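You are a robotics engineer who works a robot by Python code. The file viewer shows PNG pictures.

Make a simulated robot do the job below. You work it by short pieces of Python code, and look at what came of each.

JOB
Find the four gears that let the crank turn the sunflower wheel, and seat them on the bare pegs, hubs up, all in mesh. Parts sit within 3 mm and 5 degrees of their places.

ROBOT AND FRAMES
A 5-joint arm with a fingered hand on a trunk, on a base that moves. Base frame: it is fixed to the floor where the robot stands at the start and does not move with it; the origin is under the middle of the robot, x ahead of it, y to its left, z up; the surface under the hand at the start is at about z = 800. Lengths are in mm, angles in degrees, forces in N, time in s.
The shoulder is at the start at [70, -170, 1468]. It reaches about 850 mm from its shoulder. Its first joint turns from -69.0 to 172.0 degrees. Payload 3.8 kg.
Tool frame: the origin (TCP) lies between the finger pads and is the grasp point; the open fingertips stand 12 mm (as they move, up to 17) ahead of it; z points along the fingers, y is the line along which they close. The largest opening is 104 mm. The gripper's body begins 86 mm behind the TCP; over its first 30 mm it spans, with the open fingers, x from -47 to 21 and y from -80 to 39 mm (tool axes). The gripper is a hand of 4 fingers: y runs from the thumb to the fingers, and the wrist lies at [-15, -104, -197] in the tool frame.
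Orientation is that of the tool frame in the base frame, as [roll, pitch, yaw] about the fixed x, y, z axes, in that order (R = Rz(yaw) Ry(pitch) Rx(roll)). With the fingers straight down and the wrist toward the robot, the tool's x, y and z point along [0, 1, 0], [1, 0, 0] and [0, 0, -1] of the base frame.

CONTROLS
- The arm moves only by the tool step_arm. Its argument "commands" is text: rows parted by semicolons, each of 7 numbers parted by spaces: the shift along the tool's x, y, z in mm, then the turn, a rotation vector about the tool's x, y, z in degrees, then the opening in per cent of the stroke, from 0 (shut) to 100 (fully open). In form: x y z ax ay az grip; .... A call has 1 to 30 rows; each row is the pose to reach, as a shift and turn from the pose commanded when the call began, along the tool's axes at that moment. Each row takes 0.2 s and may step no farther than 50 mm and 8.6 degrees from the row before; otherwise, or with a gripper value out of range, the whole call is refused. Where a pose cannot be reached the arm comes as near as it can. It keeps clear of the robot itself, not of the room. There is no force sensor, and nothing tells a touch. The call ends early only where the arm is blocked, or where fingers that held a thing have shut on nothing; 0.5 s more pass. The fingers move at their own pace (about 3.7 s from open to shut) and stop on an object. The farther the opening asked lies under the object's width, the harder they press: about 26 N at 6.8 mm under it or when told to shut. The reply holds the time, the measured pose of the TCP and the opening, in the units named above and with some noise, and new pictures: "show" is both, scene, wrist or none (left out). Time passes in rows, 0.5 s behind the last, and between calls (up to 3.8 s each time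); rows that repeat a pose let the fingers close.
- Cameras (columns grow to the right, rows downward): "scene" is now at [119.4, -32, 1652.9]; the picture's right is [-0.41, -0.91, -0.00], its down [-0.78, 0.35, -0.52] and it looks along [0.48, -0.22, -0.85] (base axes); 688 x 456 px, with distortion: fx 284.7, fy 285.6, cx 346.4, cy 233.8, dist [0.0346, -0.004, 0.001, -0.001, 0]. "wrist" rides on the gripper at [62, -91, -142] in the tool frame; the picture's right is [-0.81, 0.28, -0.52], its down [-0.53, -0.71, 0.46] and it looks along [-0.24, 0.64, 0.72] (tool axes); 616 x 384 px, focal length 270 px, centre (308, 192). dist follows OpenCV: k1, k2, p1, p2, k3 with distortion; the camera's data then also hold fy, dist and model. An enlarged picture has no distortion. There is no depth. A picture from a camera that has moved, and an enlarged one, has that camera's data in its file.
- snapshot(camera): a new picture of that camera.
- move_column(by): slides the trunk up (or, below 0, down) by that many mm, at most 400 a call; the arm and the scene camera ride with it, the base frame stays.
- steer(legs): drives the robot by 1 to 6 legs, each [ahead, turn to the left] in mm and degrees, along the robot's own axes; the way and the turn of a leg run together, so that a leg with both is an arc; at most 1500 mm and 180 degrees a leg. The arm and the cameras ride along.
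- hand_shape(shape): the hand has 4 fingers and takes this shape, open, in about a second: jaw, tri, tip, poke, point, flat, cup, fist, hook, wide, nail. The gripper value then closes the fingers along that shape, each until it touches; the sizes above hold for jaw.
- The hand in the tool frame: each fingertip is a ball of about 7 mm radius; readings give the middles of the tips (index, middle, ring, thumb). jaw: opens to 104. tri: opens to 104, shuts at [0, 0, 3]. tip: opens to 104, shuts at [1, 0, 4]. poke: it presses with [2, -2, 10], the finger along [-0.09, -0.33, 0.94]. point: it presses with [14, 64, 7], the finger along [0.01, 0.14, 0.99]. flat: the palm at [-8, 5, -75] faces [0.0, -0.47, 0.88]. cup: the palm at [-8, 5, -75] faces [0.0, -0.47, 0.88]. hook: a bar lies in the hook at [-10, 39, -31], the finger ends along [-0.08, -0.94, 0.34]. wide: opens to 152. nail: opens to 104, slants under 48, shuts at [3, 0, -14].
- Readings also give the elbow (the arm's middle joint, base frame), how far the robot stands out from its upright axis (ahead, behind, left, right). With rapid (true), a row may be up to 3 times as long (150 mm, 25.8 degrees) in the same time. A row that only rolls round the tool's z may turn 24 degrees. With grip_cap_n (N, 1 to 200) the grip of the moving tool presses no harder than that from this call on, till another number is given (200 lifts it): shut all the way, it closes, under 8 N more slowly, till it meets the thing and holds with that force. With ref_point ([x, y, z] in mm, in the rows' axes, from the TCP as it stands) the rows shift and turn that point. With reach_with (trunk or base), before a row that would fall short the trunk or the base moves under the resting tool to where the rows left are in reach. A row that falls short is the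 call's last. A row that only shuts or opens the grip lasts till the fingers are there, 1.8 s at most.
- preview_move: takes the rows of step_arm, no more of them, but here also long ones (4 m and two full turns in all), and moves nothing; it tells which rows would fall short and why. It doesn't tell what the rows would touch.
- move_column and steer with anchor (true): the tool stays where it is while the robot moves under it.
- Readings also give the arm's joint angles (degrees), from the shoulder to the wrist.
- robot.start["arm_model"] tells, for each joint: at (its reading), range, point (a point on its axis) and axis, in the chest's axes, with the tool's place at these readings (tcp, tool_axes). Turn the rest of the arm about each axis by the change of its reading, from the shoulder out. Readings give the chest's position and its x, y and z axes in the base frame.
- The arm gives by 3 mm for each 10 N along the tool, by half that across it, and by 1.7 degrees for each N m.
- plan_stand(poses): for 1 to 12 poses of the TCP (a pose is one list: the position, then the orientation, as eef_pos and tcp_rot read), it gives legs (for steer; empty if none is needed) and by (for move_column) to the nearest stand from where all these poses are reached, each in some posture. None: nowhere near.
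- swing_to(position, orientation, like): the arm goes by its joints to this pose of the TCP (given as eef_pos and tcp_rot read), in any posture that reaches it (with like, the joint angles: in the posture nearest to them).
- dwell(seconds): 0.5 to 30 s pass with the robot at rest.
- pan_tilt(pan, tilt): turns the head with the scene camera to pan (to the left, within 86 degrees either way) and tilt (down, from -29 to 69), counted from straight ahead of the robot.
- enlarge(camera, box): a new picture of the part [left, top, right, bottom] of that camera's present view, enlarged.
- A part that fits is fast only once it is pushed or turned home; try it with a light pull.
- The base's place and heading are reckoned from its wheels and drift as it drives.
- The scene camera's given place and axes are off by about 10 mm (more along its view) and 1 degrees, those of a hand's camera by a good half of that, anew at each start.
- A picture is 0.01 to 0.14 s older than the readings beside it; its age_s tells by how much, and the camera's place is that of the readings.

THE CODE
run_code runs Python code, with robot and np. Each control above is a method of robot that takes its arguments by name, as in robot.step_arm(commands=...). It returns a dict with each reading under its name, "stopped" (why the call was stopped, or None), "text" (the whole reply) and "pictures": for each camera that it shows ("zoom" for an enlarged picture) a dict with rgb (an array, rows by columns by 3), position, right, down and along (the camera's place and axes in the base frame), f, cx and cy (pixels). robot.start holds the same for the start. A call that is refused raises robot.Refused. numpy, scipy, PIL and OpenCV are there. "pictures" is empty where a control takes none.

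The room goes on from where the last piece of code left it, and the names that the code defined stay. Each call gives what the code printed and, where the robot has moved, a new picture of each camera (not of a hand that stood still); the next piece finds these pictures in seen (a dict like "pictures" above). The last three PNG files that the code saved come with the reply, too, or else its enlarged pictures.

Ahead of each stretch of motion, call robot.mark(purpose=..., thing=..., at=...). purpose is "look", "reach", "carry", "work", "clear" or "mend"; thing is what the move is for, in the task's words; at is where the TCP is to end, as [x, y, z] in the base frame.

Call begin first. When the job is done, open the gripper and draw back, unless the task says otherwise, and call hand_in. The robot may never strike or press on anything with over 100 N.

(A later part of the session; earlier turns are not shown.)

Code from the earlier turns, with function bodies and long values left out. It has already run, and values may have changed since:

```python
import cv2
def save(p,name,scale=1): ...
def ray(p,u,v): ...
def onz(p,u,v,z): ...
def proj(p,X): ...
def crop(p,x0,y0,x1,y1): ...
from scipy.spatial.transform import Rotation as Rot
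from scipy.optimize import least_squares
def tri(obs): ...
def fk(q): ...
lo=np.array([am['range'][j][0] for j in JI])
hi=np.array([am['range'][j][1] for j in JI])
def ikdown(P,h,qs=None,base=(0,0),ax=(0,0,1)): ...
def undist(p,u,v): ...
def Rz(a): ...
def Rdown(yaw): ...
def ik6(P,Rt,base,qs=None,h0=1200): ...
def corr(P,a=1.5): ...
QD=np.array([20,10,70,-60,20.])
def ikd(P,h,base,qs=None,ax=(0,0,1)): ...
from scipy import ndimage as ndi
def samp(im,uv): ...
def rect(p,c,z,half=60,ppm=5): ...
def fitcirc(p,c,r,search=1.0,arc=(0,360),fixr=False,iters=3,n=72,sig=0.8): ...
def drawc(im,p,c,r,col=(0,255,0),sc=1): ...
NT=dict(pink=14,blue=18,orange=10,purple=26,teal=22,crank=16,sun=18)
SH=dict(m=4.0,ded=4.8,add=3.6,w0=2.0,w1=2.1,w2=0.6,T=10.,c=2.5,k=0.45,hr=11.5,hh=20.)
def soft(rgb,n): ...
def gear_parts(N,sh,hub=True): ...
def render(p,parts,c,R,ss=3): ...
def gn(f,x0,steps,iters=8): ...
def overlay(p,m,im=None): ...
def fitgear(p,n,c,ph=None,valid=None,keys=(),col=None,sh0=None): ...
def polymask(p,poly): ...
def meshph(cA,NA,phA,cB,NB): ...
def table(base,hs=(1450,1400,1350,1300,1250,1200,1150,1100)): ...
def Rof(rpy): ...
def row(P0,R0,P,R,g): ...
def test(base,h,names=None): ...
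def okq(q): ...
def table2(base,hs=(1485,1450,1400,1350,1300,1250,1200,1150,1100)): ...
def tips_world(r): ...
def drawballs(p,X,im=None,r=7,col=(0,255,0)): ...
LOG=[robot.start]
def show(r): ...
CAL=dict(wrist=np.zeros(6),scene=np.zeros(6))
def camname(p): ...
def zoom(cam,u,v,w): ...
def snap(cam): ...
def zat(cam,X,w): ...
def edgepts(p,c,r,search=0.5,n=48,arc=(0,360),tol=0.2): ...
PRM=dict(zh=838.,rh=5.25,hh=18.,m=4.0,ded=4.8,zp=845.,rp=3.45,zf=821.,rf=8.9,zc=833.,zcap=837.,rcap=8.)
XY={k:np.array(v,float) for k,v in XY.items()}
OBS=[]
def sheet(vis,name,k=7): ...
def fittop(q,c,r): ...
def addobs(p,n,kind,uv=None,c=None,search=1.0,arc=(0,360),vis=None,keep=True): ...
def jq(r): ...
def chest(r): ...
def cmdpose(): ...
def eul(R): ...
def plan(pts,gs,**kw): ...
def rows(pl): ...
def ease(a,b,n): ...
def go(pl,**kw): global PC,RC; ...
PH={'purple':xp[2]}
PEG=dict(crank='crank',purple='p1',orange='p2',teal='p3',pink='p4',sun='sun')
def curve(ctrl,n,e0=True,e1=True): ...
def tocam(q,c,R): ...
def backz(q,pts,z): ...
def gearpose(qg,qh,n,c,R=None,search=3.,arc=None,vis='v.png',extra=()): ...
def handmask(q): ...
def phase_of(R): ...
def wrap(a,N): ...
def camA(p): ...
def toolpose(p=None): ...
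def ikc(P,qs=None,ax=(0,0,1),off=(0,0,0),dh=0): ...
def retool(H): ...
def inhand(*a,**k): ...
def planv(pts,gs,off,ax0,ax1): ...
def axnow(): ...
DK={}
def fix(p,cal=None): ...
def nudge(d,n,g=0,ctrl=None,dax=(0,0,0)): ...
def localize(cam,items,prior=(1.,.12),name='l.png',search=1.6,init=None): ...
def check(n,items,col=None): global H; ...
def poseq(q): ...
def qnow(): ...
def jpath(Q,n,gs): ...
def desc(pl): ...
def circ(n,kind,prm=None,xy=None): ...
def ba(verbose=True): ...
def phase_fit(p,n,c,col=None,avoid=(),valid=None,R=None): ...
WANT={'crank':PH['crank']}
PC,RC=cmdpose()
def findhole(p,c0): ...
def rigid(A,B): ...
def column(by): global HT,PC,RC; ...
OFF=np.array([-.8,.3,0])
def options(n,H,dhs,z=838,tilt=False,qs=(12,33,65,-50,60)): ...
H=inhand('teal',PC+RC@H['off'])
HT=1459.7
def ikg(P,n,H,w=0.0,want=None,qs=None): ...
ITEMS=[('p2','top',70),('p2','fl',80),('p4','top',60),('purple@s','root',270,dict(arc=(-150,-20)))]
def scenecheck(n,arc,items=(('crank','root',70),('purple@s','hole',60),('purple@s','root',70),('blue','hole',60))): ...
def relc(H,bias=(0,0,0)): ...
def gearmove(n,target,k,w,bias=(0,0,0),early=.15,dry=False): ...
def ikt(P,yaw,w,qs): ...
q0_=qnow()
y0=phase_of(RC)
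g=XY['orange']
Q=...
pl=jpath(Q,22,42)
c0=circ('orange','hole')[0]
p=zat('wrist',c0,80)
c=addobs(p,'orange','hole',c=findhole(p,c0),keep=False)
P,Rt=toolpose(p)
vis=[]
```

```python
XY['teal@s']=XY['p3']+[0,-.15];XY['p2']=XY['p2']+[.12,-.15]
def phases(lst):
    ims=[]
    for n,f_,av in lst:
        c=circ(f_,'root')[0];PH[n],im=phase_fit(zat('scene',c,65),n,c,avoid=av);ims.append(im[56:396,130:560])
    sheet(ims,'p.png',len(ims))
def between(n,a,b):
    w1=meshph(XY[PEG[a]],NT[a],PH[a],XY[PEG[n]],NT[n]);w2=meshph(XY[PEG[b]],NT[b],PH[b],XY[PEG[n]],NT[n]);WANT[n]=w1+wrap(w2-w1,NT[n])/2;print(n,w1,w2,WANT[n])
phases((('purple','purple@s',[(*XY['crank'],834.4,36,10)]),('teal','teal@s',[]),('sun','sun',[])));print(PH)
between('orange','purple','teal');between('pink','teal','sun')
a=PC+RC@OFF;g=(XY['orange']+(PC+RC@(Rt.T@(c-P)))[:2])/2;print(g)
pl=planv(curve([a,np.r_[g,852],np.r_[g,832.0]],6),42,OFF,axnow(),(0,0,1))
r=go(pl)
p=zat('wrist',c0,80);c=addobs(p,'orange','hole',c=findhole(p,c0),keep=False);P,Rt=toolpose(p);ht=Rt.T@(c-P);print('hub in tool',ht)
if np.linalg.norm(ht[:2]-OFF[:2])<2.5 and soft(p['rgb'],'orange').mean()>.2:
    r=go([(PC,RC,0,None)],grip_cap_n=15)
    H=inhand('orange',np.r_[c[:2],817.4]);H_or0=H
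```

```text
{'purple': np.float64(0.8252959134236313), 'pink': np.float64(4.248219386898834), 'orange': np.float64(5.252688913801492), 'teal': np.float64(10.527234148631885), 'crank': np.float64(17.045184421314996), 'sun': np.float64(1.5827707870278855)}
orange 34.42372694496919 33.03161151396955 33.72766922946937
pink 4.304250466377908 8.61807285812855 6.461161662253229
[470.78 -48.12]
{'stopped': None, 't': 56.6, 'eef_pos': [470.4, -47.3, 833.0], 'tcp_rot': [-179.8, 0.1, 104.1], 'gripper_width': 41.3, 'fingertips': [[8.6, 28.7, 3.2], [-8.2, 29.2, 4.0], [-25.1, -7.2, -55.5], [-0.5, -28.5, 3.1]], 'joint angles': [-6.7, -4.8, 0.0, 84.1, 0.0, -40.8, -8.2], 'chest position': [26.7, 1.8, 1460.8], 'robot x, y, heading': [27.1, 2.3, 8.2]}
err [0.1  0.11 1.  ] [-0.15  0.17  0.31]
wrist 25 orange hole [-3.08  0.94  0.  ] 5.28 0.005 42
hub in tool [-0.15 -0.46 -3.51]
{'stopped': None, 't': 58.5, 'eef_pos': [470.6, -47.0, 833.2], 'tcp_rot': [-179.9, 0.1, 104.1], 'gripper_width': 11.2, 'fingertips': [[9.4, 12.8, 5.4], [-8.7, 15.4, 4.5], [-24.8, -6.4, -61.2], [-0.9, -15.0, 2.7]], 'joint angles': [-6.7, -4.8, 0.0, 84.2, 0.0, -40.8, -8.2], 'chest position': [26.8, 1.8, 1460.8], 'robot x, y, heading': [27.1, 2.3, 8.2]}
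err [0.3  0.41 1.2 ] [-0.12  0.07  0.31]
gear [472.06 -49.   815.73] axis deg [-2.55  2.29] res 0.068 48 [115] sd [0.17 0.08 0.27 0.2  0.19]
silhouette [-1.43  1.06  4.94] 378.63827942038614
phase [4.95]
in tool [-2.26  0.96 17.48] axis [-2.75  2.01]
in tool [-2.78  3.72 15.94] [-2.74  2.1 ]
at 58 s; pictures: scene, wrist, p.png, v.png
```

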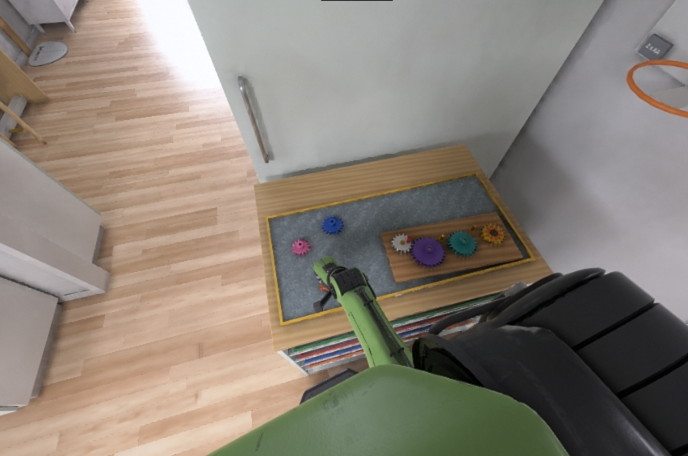

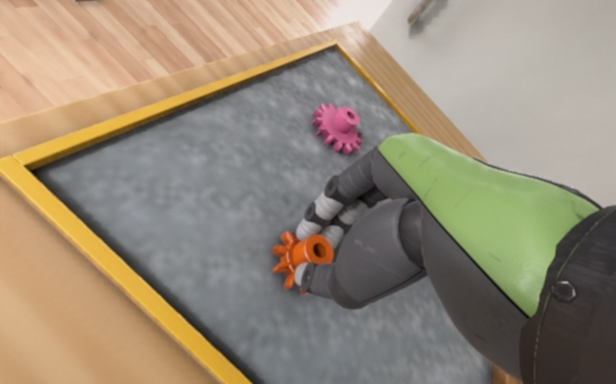

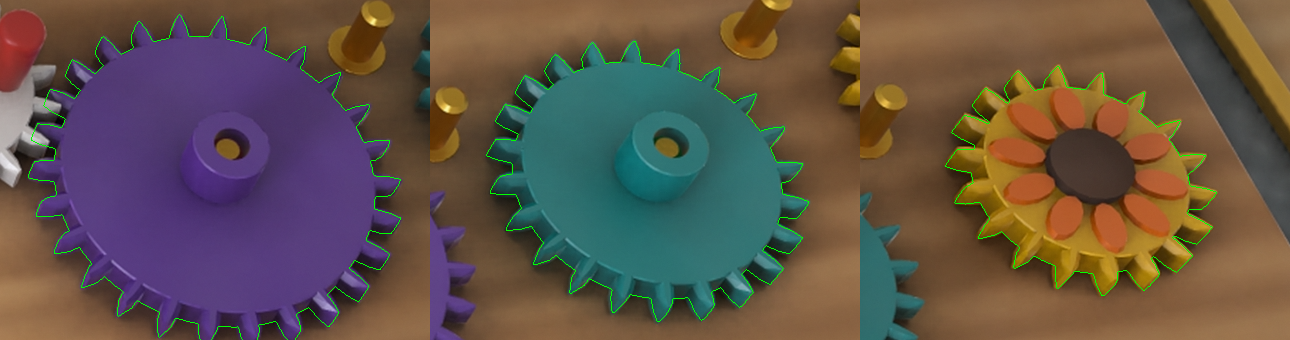

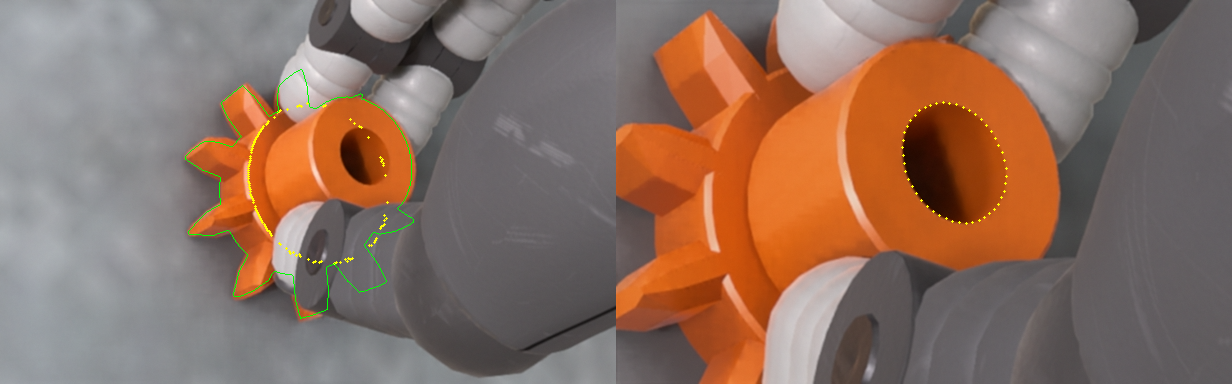

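```python
def holepts(lh,c,r,n=96):
    im=ndi.gaussian_filter(lh['rgb'].astype(float)@[.3,.59,.11],.8)[...,None];a=np.linspace(0,2*np.pi,n,endpoint=False)
    D=np.stack([np.cos(a),np.sin(a),0*a],-1);s=np.linspace(-.6,.6,241)
    uv=proj(lh,c+D[:,None,:]*(r+s)[None,:,None]);g=ndi.gaussian_filter1d(samp(im,uv)[...,0],14,axis=1,order=1,mode='nearest');k=g.argmax(1)
    return uv[np.arange(n),k][np.abs(s[k])<.3]
def smallpose(n,cg,col,ph=None,zoff=None,R=None,pics=None,shape=(),zs=.4):
    cg=np.array(cg,float);R=np.eye(3) if R is None else R;hh=PRM['hh'];N=NT[n]
    pg,phb=pics or (zat('wrist',cg,150 if n=='orange' else 185),zat('wrist',cg+[0,0,hh],70));qg,qh=fix(pg),fix(phb)
    ch=findhole(phb,cg+R@[0,0,hh]);ch,rh,e=fitcirc(qh,ch,5.3,search=1.5,iters=5);pts=holepts(qh,ch,rh);c=ch-R@[0,0,hh]
    M=soft(qg['rgb'],col);im=qg['rgb'].astype(float);parts=gear_parts(N,SH2)
    valid=handmask(qg)
    if ph is None:
        phs=np.linspace(0,360/N,18,endpoint=False);roi=valid&ndi.binary_dilation(render(qg,parts,c,R)>.5,iterations=25)
        ph=phs[np.argmin([((render(qg,parts,c,R@Rz(a),1)-M)[roi]**2).sum() for a in phs])]
    roi=valid&ndi.binary_dilation(render(qg,parts,c,R@Rz(ph))>.5,iterations=12);P,Rt=toolpose(pg)
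    def pose(x):
        R2=Rot.from_rotvec(np.radians([x[3],x[4],0])).as_matrix()@R@Rz(ph+x[5]);return ch+x[:3]-R2@[0,0,hh],R2
    def mod(x):
        c2,R2=pose(x);m=render(qg,gear_parts(N,dict(SH2,**dict(zip(shape,x[7:])))) if shape else parts,c2,R2)
        return np.clip(.5+(cv2.GaussianBlur(m,(0,0),2)-.5+x[6]*.2)*3,0,1)
    def f(x):
        c2,R2=pose(x)
        r1=cv2.GaussianBlur((mod(x)-M)*roi,(0,0),1.5)[roi][::2]
        r2=(np.linalg.norm(backz(tocam(qh,c2,R2),pts,hh)[:,:2],axis=1)-5.3)*5
        return np.r_[r1,r2,[] if zoff is None else [((Rt.T@(c2-P))[2]-zoff)/zs*.1]*50]
    x,e=gn(f,np.r_[np.zeros(7),[SH2[k] for k in shape]],[.1,.1,.1,.3,.3,.4,.3]+[{'k':.1,'c':.4}.get(k,.15) for k in shape],25)
    c,R2=pose(x);print('fit',x,round(e,1),'r',round(rh,3));print('gear',c,'axis',np.degrees(R2[:2,2]),'phase',phase_of(R2)%(360/N))
    im2=qh['rgb'].copy()
    for a in pts: cv2.circle(im2,(int(round(a[0])),int(round(a[1]))),1,(255,255,0),-1)
    save(np.hstack([overlay(qg,mod(x)),im2]),'v.png')
    return retool(dict(c=c,R=R2,pg=pg,ph=phb,x=x))
SH2=dict(SH,hh=17.46,ded=4.63,add=3.6)
H=smallpose('orange',[470,-47.5,817.4],'orange')
H2=smallpose('orange',[470,-47.5,817.4],'orange',pics=(H['pg'],H['ph']),shape=('add','w0','w1','w2','k'))
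```

```text
fit [ 1.6  -0.72 -2.31 -1.25  1.36 -2.3   1.59] 181.2 r 5.285
gear [471.2  -48.78 815.1 ] axis [1.36 1.25] phase 3.6805922064494276
in tool [-2.36  2.95 16.57] [-0.78 -1.44]
fit [-0.37  0.15  0.52 -0.82  0.8  -1.96 -1.04  3.4   3.1   2.29  0.97  0.75] 110.4 r 5.285
gear [469.41 -47.78 817.92] axis [0.8  0.82] phase 4.036341575906157
in tool [-0.97  1.43 13.75] [-0.5  -0.79]
at 58 s; pictures: v.png
```

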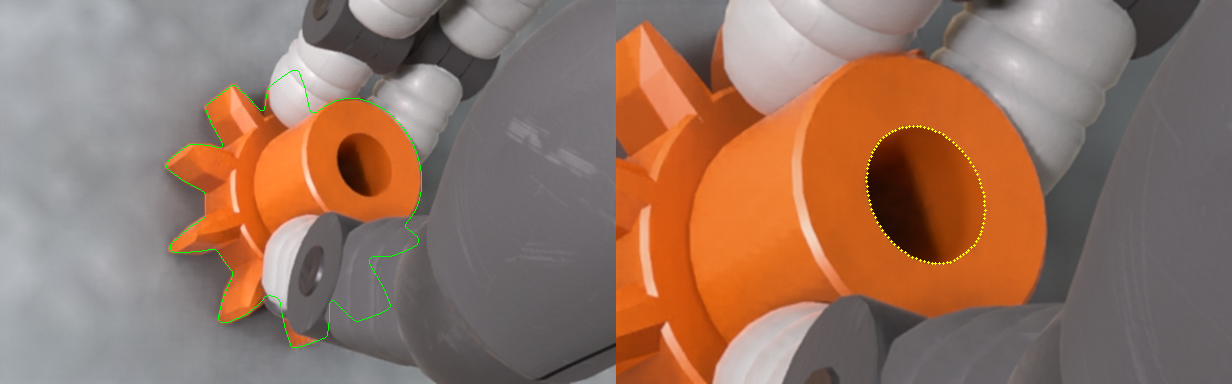

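```python
ZOFF=14.2
H=smallpose('orange',[470,-47.5,817.4],'orange',pics=(H['pg'],H['ph']),shape=('add','w0','w1','w2','k'),zoff=ZOFF,zs=.1)
SH2.update(zip(('add','w0','w1','w2','k'),H['x'][7:]));H_or0=H
options('orange',H,(0,-10,-20,-30,-40),z=840)
options('orange',H,(0,-10,-20,-30,-40),z=840,tilt=True)
```

```text
fit [-0.05  0.01  0.08 -0.85  0.79 -1.96 -0.67  3.42  3.13  2.25  0.95  0.74] 110.0 r 5.285
gear [469.72 -47.93 817.48] axis [0.79 0.85] phase 4.035128490198769
in tool [-1.19  1.7  14.19] [-0.53 -0.79]
0 1460  | z840 yaw 39.1 [  1.  33.  64. -47.  64.] e0.0 phase err 13.42 | z866 yaw 33.8 [ -0.  34.  71. -55.  69.] e0.0 phase err 8.13
-10 1450  | z840 yaw 37.2 [  0.  33.  67. -50.  66.] e0.0 phase err 11.52 | z866 yaw 31.4 [ -0.  35.  73. -59.  71.] e0.0 phase err 5.77
-20 1440  | z840 yaw 35.1 [  0.  34.  69. -53.  68.] e0.0 phase err 9.45 | z866 yaw 28.9 [ -0.  35.  75. -62.  73.] e0.0 phase err 3.23
-30 1430  | z840 yaw 32.9 [ -0.  34.  72. -57.  70.] e0.0 phase err 7.21 | z866 yaw 26.2 [  0.  36.  77. -66.  75.] e0.0 phase err 0.50
-40 1420  | z840 yaw 30.4 [ -0.  35.  74. -60.  72.] e0.0 phase err 4.78 | z866 yaw 23.2 [  0.  36.  78. -70.  78.] e0.0 phase err -2.41
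0 1460  | z840 yaw 40.7 [  0.  33.  64. -45.  63.] e0.0 phase err 15.06 | z866 yaw 35.8 [ -1.  35.  71. -53.  69.] e0.0 phase err 10.13
-10 1450  | z840 yaw 39.0 [ -1.  34.  67. -48.  65.] e0.0 phase err 13.30 | z866 yaw 33.6 [ -1.  35.  74. -57.  71.] e0.0 phase err 7.92
-20 1440  | z840 yaw 37.0 [ -1.  34.  70. -51.  67.] e0.0 phase err 11.37 | z866 yaw 31.2 [ -2.  36.  76. -60.  73.] e0.0 phase err 5.54
-30 1430  | z840 yaw 34.9 [ -1.  35.  72. -55.  69.] e0.0 phase err 9.27 | z866 yaw 28.6 [ -1.  36.  78. -64.  75.] e0.0 phase err 2.97
-40 1420  | z840 yaw 32.6 [ -2.  35.  74. -58.  71.] e0.0 phase err 6.99 | z866 yaw 25.9 [ -1.  36.  79. -67.  77.] e0.0 phase err 0.23
at 58 s; pictures: v.png
```

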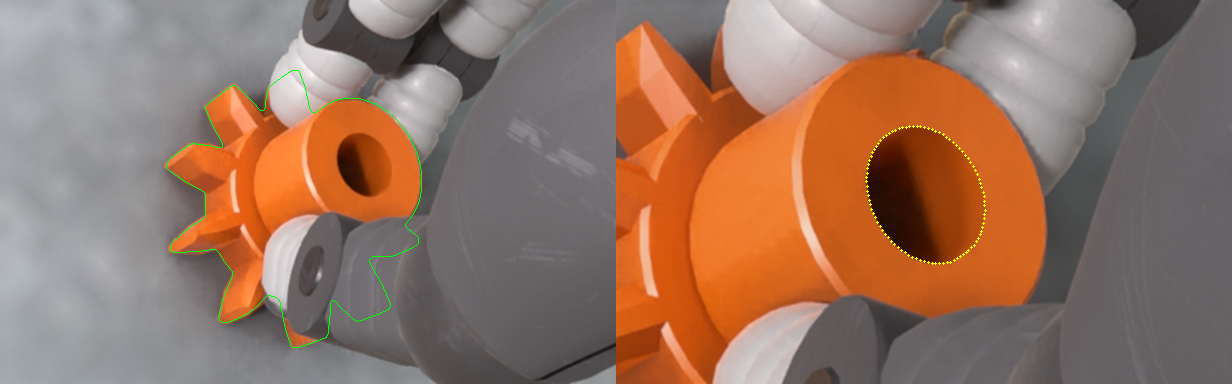

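```python
def level(H):
    """in-hand pose with the gear's axis taken along the tool's"""
    G=H['Rg'];z=G[:,2];v=np.cross(z,[0,0,-1]);return dict(off=H['off'],Rg=Rot.from_rotvec(v).as_matrix()@G)
def wantnear(n,Hx,yaw):
    ph=phase_of(Rdown(yaw)@Hx['Rg']);return ph-wrap(ph-WANT[n],NT[n])
Hl=level(H);a=PC+RC@H['off'];qs=np.array([0,36,78,-70,78.])
p,R,qh,tl,pe=ikg(np.r_[XY['p2'],924],'orange',Hl,.15,want=wantnear('orange',Hl,26),qs=qs);print(eul(R),qh,tl,pe)
Q=[qnow(),ikc(PC+[0,0,35])[2],ikc(np.r_[480,-160,925],qs=QD)[2],ikc(np.r_[500,-340,940],qs=QD)[2],qh]
pl=jpath(Q,21,0);desc(pl[::2])
robot.mark(purpose='carry',thing='orange gear',at=[512,-451,848])
r=go(pl)
```

```text
[179.46   0.18  20.47] [  0.56  36.87  81.58 -74.69  79.72] [-0.02  0.57] -5.186019280493866
[470.55 -47.61 836.2 ] [-180.    -0.   103.8] 0 [ -7.  -5.  85. -41.  -8.]
[472.23 -60.35 860.33] [-179.8   -0.   102.3] 0 [ -8.  -4.  92. -47.  -6.]
[474.91 -96.19 885.72] [-179.5    0.    97.2] 0 [ -9.   1.  98. -52.   1.]
[ 478.57 -146.23  907.59] [-179.1   -0.1   89.1] 0 [-10.   8. 103. -57.  13.]
[ 482.99 -204.18  918.48] [-178.1   -0.2   78. ] 0 [-10.  15. 104. -61.  27.]
[ 489.75 -264.91  923.55] [-177.7    0.1   65.7] 0 [-10.  23. 102. -64.  42.]
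[ 498.66 -322.6   927.1 ] [-178.     0.5   52.9] 0 [ -8.  28.  97. -67.  55.]
[ 506.26 -373.49  930.58] [-178.7    0.6   40.7] 0 [ -5.  32.  92. -70.  65.]
[ 510.5  -414.1   934.17] [-179.6    0.5   30.4] 0 [ -2.  35.  87. -72.  73.]
[ 511.82 -440.91  937.03] [179.7   0.3  23.2] 0 [ -0.  36.  83. -74.  78.]
[ 511.92 -450.59  938.17] [179.5   0.2  20.5] 0 [  1.  37.  82. -75.  80.]
{'stopped': None, 't': 63.2, 'eef_pos': [512.1, -450.1, 937.3], 'tcp_rot': [179.6, 0.3, 20.5], 'gripper_width': 10.6, 'fingertips': [[9.4, 12.8, 5.4], [-10.2, 14.4, 3.7], [-24.6, -3.6, -66.5], [0.3, -14.8, 2.1]], 'joint angles': [0.6, 36.7, 0.0, 81.5, 0.0, -74.7, 79.7], 'chest position': [26.7, 1.6, 1460.8], 'robot x, y, heading': [27.1, 2.3, 8.2]}
err [ 0.18  0.49 -0.87] [0.09 0.16 0.03]
at 63 s; pictures: scene, wrist
```

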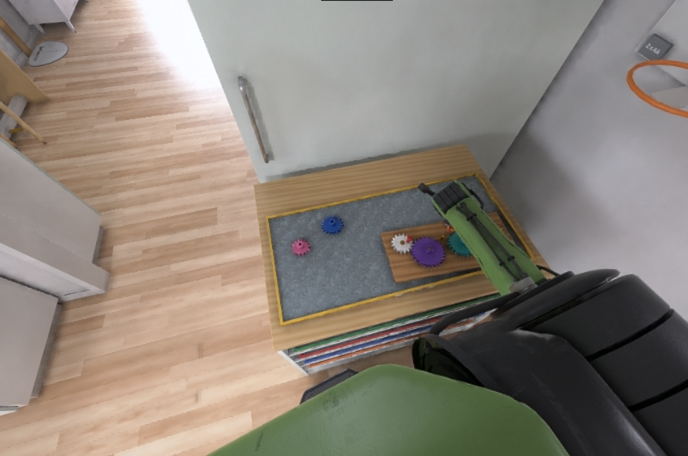

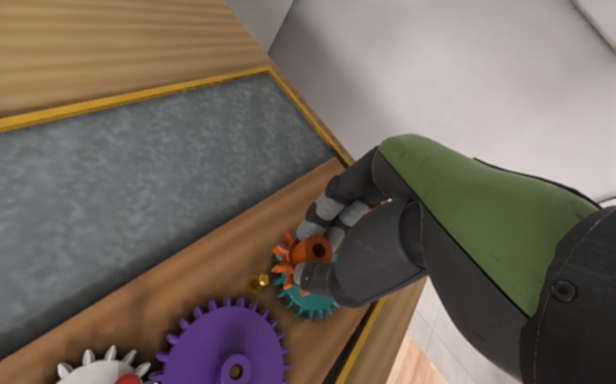

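```python
localize('wrist',[('p2','top',50),('p2','fl',60),('purple@s','hole',70),('purple@s','root',200,dict(arc=(-170,0))),('teal@s','root',150,dict(arc=(70,200)))])
def smallcheck(n,col,**k):
    global H
    G=RC@H['Rg'];H=smallpose(n,PC+RC@H['off'],col,ph=phase_of(G),zoff=ZOFF,zs=.15,**k)
    print('>>> bore bottom - peg',(H['c']-10*H['R'][:,2])[:2]-XY[PEG[n]],'z',H['c'][2].round(2),'phase err',wrap(phase_of(H['R'])-WANT[n],NT[n]).round(2))
_toolpose=toolpose
def toolpose(p=None):
    p=p or snap('wrist');a=fix(p);b=fix(p,CAL['wrist']);P,Rt=_toolpose(p);dR=camA(a)@camA(b).T
    return a['position']+dR@(P-b['position']),dR@Rt
smallcheck('orange','orangew')
save((soft(H['pg']['rgb'],'orangew')*255),'m.png')
ps=fix(zat('scene',H['c'],45));save(overlay(ps,render(ps,gear_parts(10,SH2),H['c'],H['R'])),'s.png')
```

```text
wrist 27 p2 top [ 0.19 -0.1   0.  ] 3.48 0.017 44
wrist 27 p2 fl [ 0.21 -0.05  0.  ] 8.83 0.04 33
wrist 27 purple@s hole [-0.04 -0.17  0.  ] 5.31 0.001 48
wrist 27 purple@s root [-0.12 -0.27  0.  ] 47.09 0.063 101
wrist 27 teal@s root [-0.17  0.11  0.  ] 39.27 0.031 97
 delta [-0.71 -0.48  0.35  0.02  0.04  0.08] rms [0.18, 0.23, 0.12, 0.2, 0.09]
fit [-0.44 -1.32 -1.76 -0.73  2.77 -2.28 -1.7 ] 327.6 r 5.311
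gear [ 511.2  -451.65  922.26] axis [2.77 0.73] phase 26.26361441537786
in tool [-1.41  1.42 14.  ] [-2.59 -0.66]
>>> bore bottom - peg [-0.69  0.97] z 922.26 phase err -7.46
at 63 s; pictures: v.png, m.png, s.png
```

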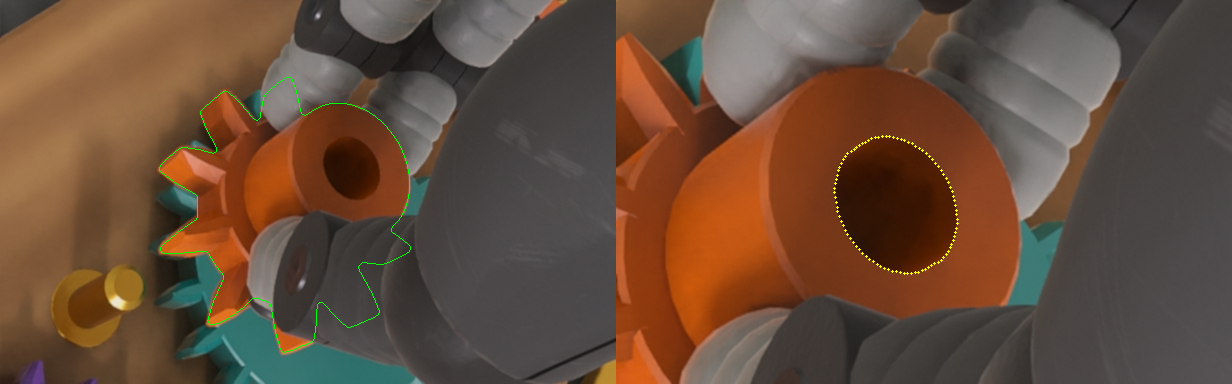

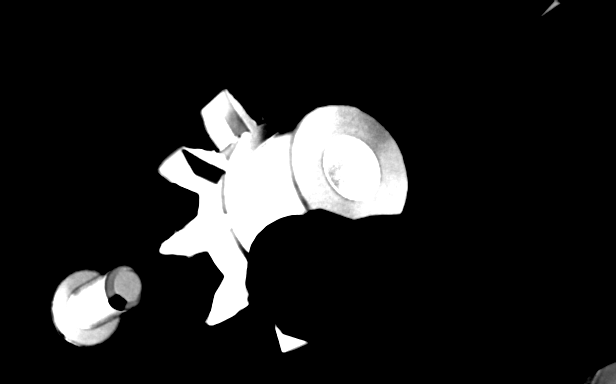

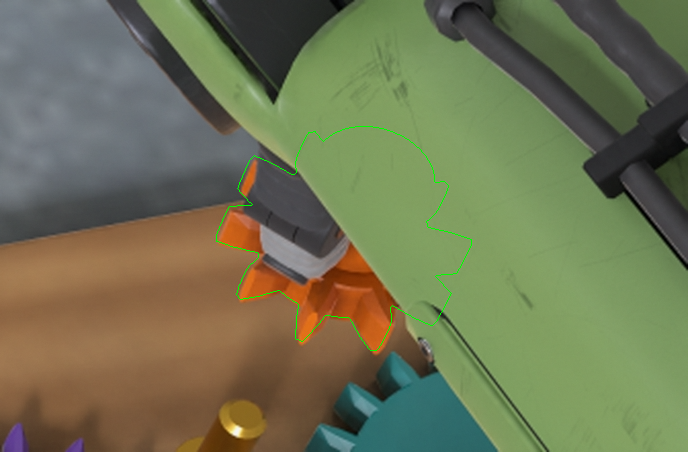

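```python
def bestdrop(n,ds):
    global HT
    h0=HT;Hc=relc(H);want=phase_of(H['R'])-wrap(phase_of(H['R'])-WANT[n],NT[n]);q_=qnow();E=[]
    for d in ds:
        HT=h0-d;p,R,qq,tl,pe=ikg(np.r_[XY[PEG[n]],840],n,Hc,0,want=want,qs=q_);print(d,eul(R),qq,round(pe,2));E.append(pe)
    HT=h0;return float(np.interp(0,-np.array(E),ds))
d=bestdrop('orange',(30,40,45,50,55,58));print(d)
r=column(-round(d));HT=1459.7-round(d)
```

```text
30 [179.17  -2.67  31.72] [ -1.81  35.04  72.73 -55.04  73.51] 3.78
40 [179.17  -2.67  29.4 ] [ -1.93  35.57  74.96 -58.51  75.58] 1.45
45 [179.17  -2.67  28.16] [ -1.93  35.82  76.01 -60.27  76.62] 0.22
50 [179.17  -2.67  26.88] [ -1.89  36.06  77.   -62.06  77.67] -1.06
55 [179.17  -2.67  25.55] [ -1.8   36.28  77.95 -63.87  78.72] -2.39
58 [179.17  -2.67  24.73] [ -1.72  36.4   78.5  -64.96  79.35] -3.21
45.84880002097079
{'stopped': None, 't': 64.3, 'eef_pos': [511.7, -450.3, 892.0], 'tcp_rot': [179.6, 0.2, 20.5], 'gripper_width': 11.3, 'fingertips': [[9.0, 12.8, 4.2], [-9.2, 14.0, 3.1], [-24.6, -3.6, -66.5], [-0.8, -14.9, 2.7]], 'joint angles': [0.6, 36.7, 0.0, 81.5, 0.0, -74.7, 79.7], 'chest position': [27.1, 2.2, 1415.3], 'robot x, y, heading': [27.1, 2.3, 8.3]}
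HT 1414.3999999999999 1413.8999999999999 [-867.0, 73.0] cmd [ 511.06 -449.88  891.43] [179.55   0.15  20.48] model yaw 20.518000389281827
at 64 s; pictures: scene, wrist
```

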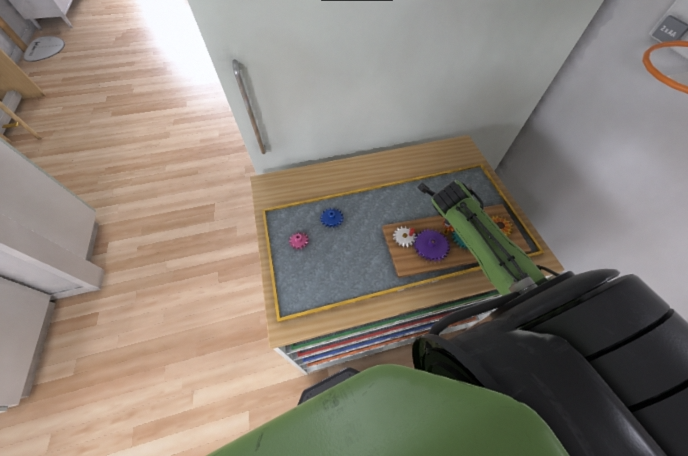

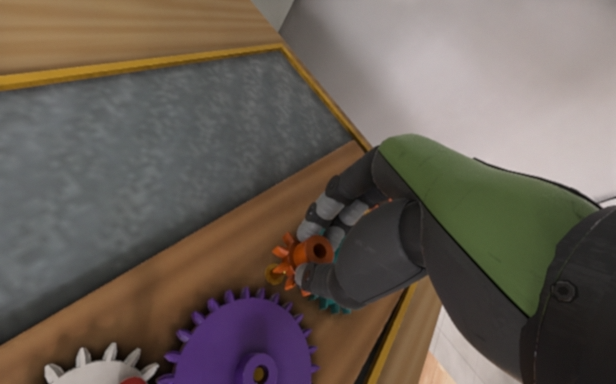

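```python
_soft=soft
def soft(rgb,n):
    if n!='orangew': return _soft(rgb,n)
    im=ndi.gaussian_filter(rgb.astype(float),(.6,.6,0));R,G,B=im[...,0],im[...,1],im[...,2];S=(R+G+B)/3+12
    return np.clip(((R+.6*B-1.6*G)/S-.3)/.3,0,1)
XY['p2']+=[.15,-.05];XY['purple@s']+=[-.05,-.12];XY['teal@s']+=[-.1,.05]
ITEMS=[('purple@s','hole',70),('purple@s','root',240,dict(arc=(-170,10))),('crank','root',160,dict(arc=(-110,-20)))]
def sceneover(n,col,items=(('crank','root',70),('purple@s','hole',60),('blue','hole',60))):
    import io,contextlib
    with contextlib.redirect_stdout(io.StringIO()): localize('scene',list(items),prior=(.5,.03),name='m.png')
    ps=fix(zat('scene',H['c'],45));parts=gear_parts(NT[n],SH2);save(overlay(ps,render(ps,parts,H['c'],H['R'])),'s.png')
localize('wrist',ITEMS);smallcheck('orange','orangew')
gearmove('orange',np.r_[XY['p2'],860.3],6,.2)
localize('wrist',ITEMS);smallcheck('orange','orangew');sceneover('orange','orangew')
```

```text
wrist 28 purple@s hole [-0.07  0.07  0.  ] 5.34 0.003 37
wrist 28 purple@s root [-0.13  0.17  0.  ] 47.5 0.082 89
wrist 28 crank root [ 0.34 -0.19  0.  ] 27.16 0.019 73
 delta [-1.02 -1.12  0.    0.22 -0.17 -0.15] rms [0.08, 0.14, 0.11]
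fit [ 0.03  0.13  0.15 -1.23  2.83  1.26 -0.18] 127.8 r 5.392
gear [ 511.3  -451.57  877.62] axis [2.83 1.23] phase 27.839465784282226
in tool [-2.21  1.65 14.15] [-2.83 -0.26]
>>> bore bottom - peg [-0.75  1.01] z 877.62 phase err -5.89
end [179.14  -2.78  23.1 ] [ -1.79  36.69  79.87 -67.16  80.81] tilt [-0.08  0.58] phase err -3.32
{'stopped': None, 't': 65.7, 'eef_pos': [509.8, -453.3, 875.1], 'tcp_rot': [179.2, -2.7, 22.9], 'gripper_width': 11.3, 'fingertips': [[9.0, 12.8, 4.2], [-9.2, 14.0, 3.1], [-24.6, -3.6, -66.5], [-0.8, -14.9, 2.7]], 'joint angles': [-1.8, 36.7, 0.0, 79.9, 0.0, -67.2, 81.0], 'chest position': [27.3, 2.1, 1415.3], 'robot x, y, heading': [27.1, 2.3, 8.2]}
err [-0.75 -1.99  1.  ] [ 0.02  0.09 -0.19]
wrist 29 purple@s hole [-0.    0.23  0.  ] 4.63 0.052 3
wrist 29 purple@s root [-0.74  1.07  0.  ] 48.55 0.038 57
wrist 29 crank root [ 2.39 -0.39  0.  ] 26.6 0.058 69
 delta [ 0.84 -4.89 -5.03  1.29 -1.08 -1.56] rms [1.57, 0.89, 0.91]
fit [ 0.91  5.31  7.07 -0.72 -0.18  1.72  0.02] 178.5 r 5.581
gear [ 517.43 -453.7   866.95] axis [-0.18  0.72] phase 31.99297628074666
in tool [-2.25  1.58 14.07] [-3.07 -0.3 ]
>>> bore bottom - peg [ 5.9  -1.03] z 866.95 phase err -1.73
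at 66 s; pictures: scene, wrist, v.png, m.png, s.png
```

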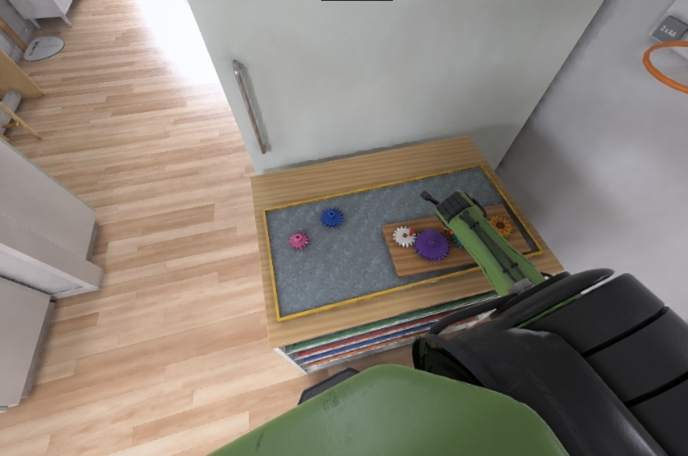

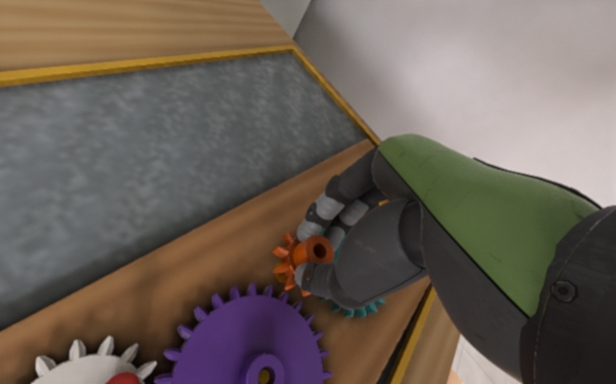

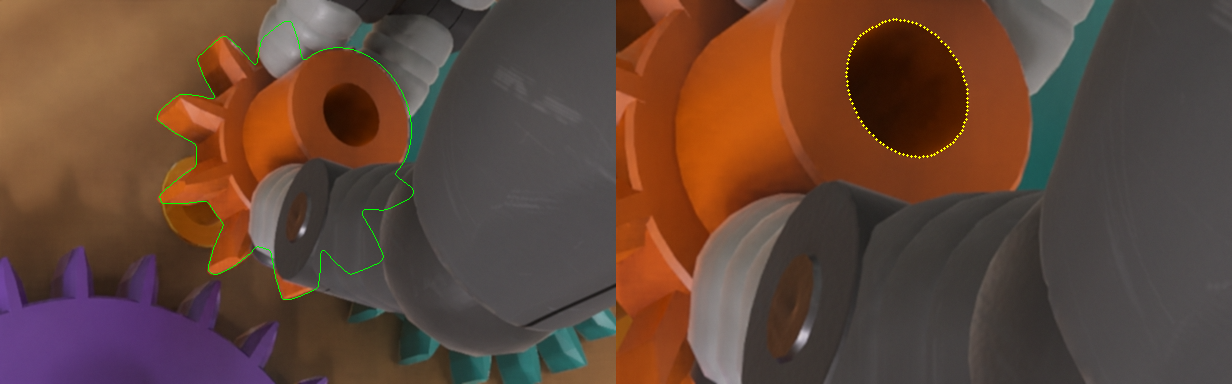

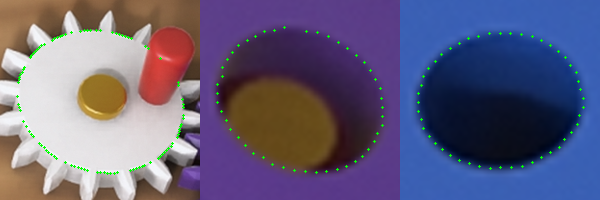

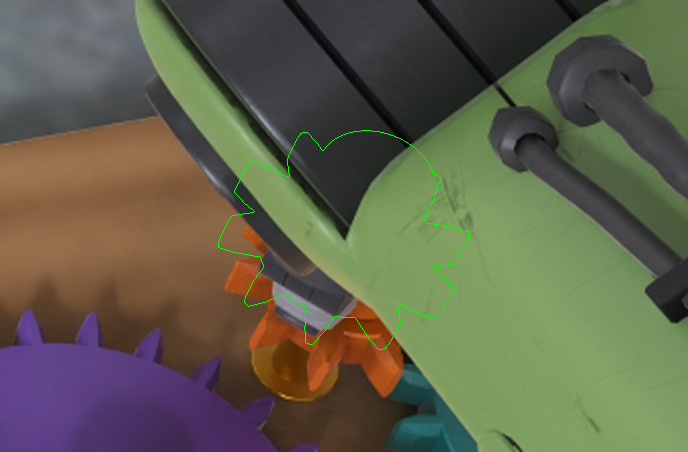

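```python
def localize(cam,items,prior=(1.,.1),name='l.png',search=2.2):
    k=len(LOG)-1;OBS[:]=[o for o in OBS if not(o[0]['k']==k and o[0]['cam']==cam)];DK.pop((cam,k),None)
    pics=[]
    for n,kind,w,*rest in items:
        c,r=circ(n,kind)
        if rest and 'arc' in rest[0]:
            a=np.radians(np.linspace(*rest[0]['arc'],20));c=c+r*np.array([np.cos(a).mean(),np.sin(a).mean(),0])
        pics.append(zat(cam,c,w))
    x=np.zeros(6)
    for it,sr in enumerate((search,1.5,1.,.6,.5)):
        ob=[]
        for p,(n,kind,w,*rest) in zip(pics,items):
            c,r=circ(n,kind);q=fix(p,CAL[cam]+x);arc=rest[0]['arc'] if rest else (0,360)
            if kind=='top':
                if it<2 and any(i[1]!='top' for i in items): continue
                pts=fittop(q,c,r)[3]
            else: pts=edgepts(q,c,r,search=sr,n=100 if kind=='root' else 48,arc=arc,tol=sr*.9)
            if len(pts)>5: ob.append((p,n,kind,pts))
        def f(x,parts=False):
            R=[(np.linalg.norm(backz(fix(p,CAL[cam]+x),pts,circ(n,kind)[0][2])-circ(n,kind)[0],axis=1)-circ(n,kind)[1]) for p,n,kind,pts in ob]
            if parts:return R
            e=np.concatenate(R);sc=max(.2,sr*.25)
            return np.r_[np.sign(e)*sc*np.sqrt(np.log1p((e/sc)**2))/.5,x/np.repeat(prior,3)]
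        x=least_squares(f,x).x
    DK[(cam,k)]=x;OBS.extend(ob);vis=[]
    print(cam,'delta',x,[(o[1],o[2],len(r),round(float(np.median(np.abs(r))),2)) for o,r in zip(ob,f(x,True))])
    for p,n,kind,pts in ob:
        im=p['rgb'].copy()
        for a in pts: cv2.circle(im,(int(round(a[0])),int(round(a[1]))),2,(255,0,0),-1)
        drawc(im,fix(p),*circ(n,kind));vis.append(cv2.resize(im,None,fx=.7,fy=.7,interpolation=cv2.INTER_AREA))
    sheet(vis,name,3)
ITEMS=[('purple@s','hole',70),('purple@s','root',220,dict(arc=(-175,15))),('crank','root',150,dict(arc=(-110,-20))),('teal@s','root',90,dict(arc=(145,205))),('p2','fl',60,dict(arc=(60,160)))]
localize('wrist',ITEMS);smallcheck('orange','orangew');sceneover('orange','orangew')
import shutil;shutil.copy('l.png','l2.png')
```

```text
wrist delta [ 0.1  -0.99 -0.42  0.03 -0.01 -0.03] [('purple@s', 'hole', 34, 0.08), ('purple@s', 'root', 69, 0.14), ('crank', 'root', 54, 0.12), ('teal@s', 'root', 53, 0.23), ('p2', 'fl', 41, 0.15)]
fit [ 0.17  0.83  1.11 -0.49  0.11 -0.47  0.1 ] 206.3 r 5.362
gear [ 510.56 -453.46  861.08] axis [0.11 0.49] phase 29.583536443106098
in tool [-2.29  1.58 14.12] [-3.12 -0.43]
>>> bore bottom - peg [-1.02 -0.75] z 861.08 phase err -4.14
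at 66 s; pictures: m.png, s.png, l2.png
```

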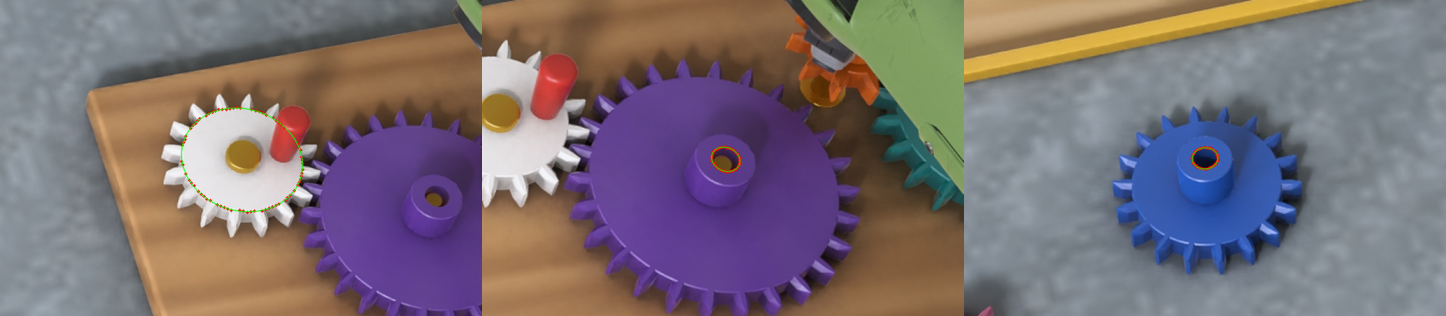

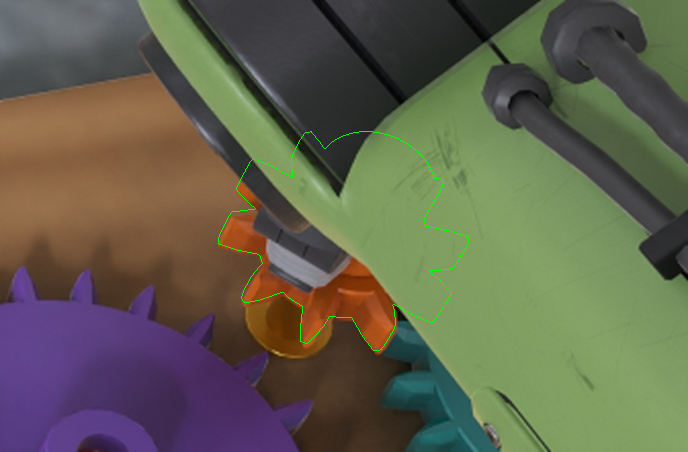

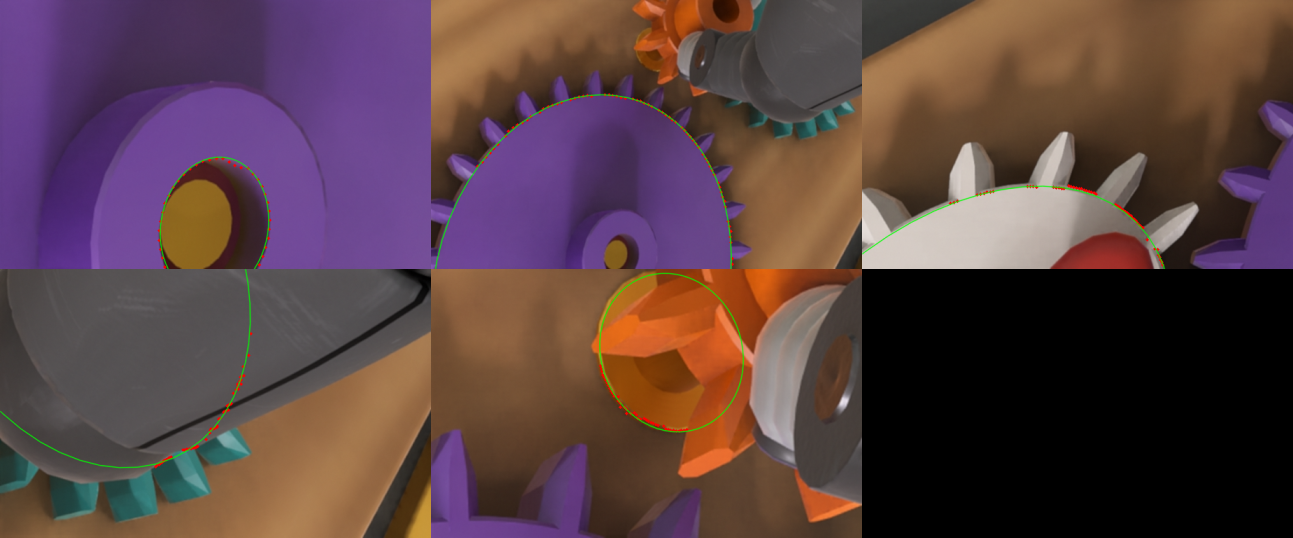

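```python
ITEMS=[i for i in ITEMS if i[0]!='teal@s']
gearmove('orange',np.r_[XY['p2']-[.1,.15],850],6,.3,early=0.)
localize('wrist',ITEMS);smallcheck('orange','orangew');sceneover('orange','orangew')
```

```text
end [179.15  -2.96  26.16] [ -2.05  36.19  77.85 -62.97  78.53] tilt [-0.07  0.4 ] phase err -1.08
{'stopped': None, 't': 67.1, 'eef_pos': [510.6, -451.2, 862.2], 'tcp_rot': [179.3, -2.7, 25.9], 'gripper_width': 11.4, 'fingertips': [[9.0, 12.8, 4.2], [-9.2, 14.0, 3.1], [-24.6, -3.6, -66.5], [-0.8, -14.9, 2.7]], 'joint angles': [-1.9, 36.1, 0.0, 77.7, 0.0, -63.2, 78.6], 'chest position': [27.3, 2.2, 1415.4], 'robot x, y, heading': [27.1, 2.3, 8.3]}
err [-0.7  -0.38 -0.83] [ 0.02  0.29 -0.25]
wrist delta [-0.58 -0.48 -0.17  0.06 -0.05 -0.05] [('purple@s', 'hole', 37, 0.07), ('purple@s', 'root', 65, 0.13), ('crank', 'root', 62, 0.12), ('p2', 'fl', 27, 0.12)]
fit [ 0.04  0.42  0.54  0.6  -0.89 -0.69  0.43] 219.1 r 5.291
gear [ 511.23 -452.64  849.37] axis [-0.89 -0.6 ] phase 32.26791914376663
in tool [-1.99  1.43 14.09] [-1.77 -0.82]
>>> bore bottom - peg [-0.18  0.26] z 849.37 phase err -1.46
at 67 s; pictures: scene, wrist, v.png, m.png, s.png
```

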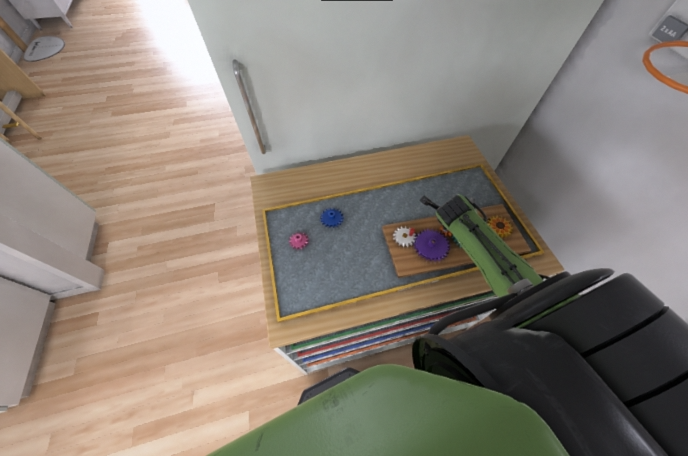

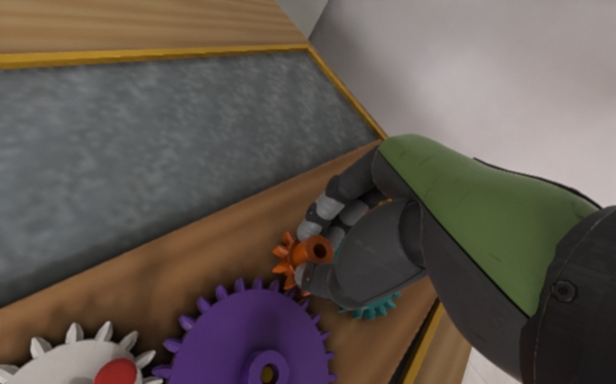

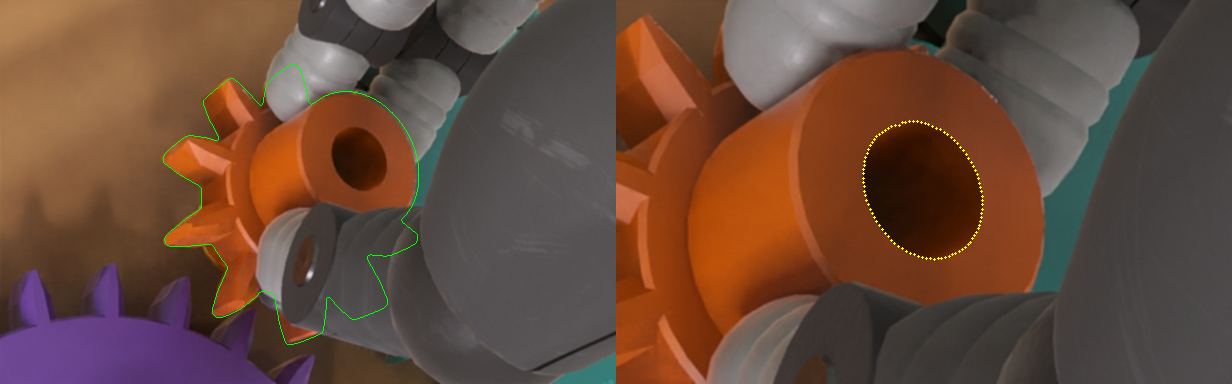

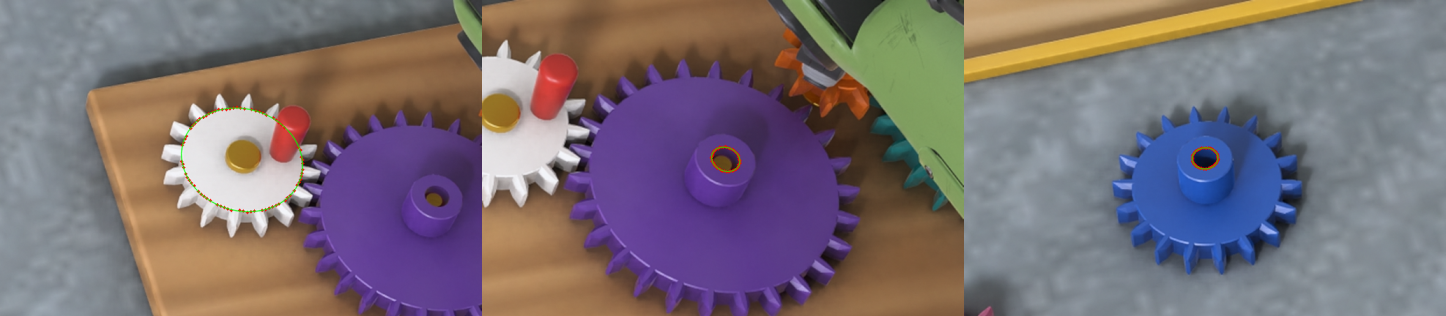

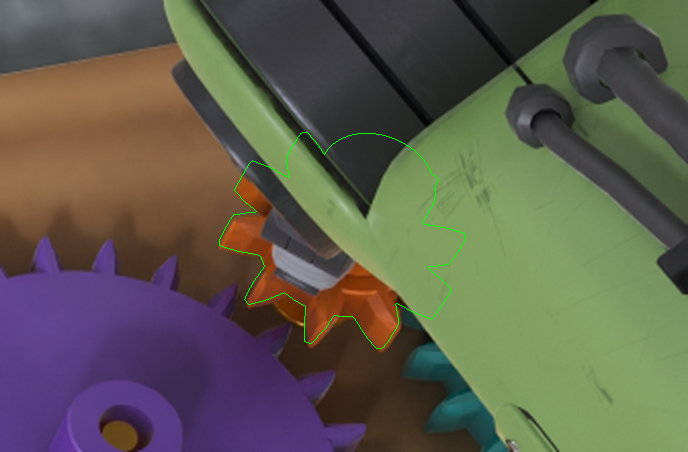

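```python
gearmove('orange',np.r_[XY['p2']+[-.1,.15],834.4],7,.4,early=.5)
localize('wrist',ITEMS[:3]);smallcheck('orange','orangew');sceneover('orange','orangew')
```

```text
end [179.71  -2.12  28.75] [ -1.06  35.13  74.15 -59.34  75.14] tilt [ 0.14 -0.73] phase err 1.15
{'stopped': None, 't': 68.8, 'eef_pos': [512.6, -452.1, 847.4], 'tcp_rot': [179.7, -2.3, 28.8], 'gripper_width': 11.2, 'fingertips': [[10.6, 12.9, 4.1], [-8.8, 15.3, 2.9], [-24.6, -3.6, -66.5], [-0.8, -14.9, 2.7]], 'joint angles': [-1.1, 35.1, 0.0, 74.0, 0.0, -59.0, 75.2], 'chest position': [26.8, 2.6, 1415.4], 'robot x, y, heading': [27.1, 2.3, 8.2]}
err [ 0.91 -1.25 -0.65] [ 0.07 -0.17  0.05]
wrist delta [-0.86 -0.7   0.03  0.05 -0.05 -0.02] [('purple@s', 'hole', 35, 0.07), ('purple@s', 'root', 63, 0.08), ('crank', 'root', 73, 0.12)]
fit [0.09 0.63 0.9  0.86 0.76 1.68 0.17] 673.5 r 5.342
gear [ 512.18 -452.67  834.81] axis [ 0.76 -0.86] phase 0.9639017909721446
in tool [-2.21  1.47 14.06] [-2.6  -1.49]
>>> bore bottom - peg [0.48 0.28] z 834.81 phase err 3.24
at 69 s; pictures: scene, wrist, v.png, m.png, s.png
```

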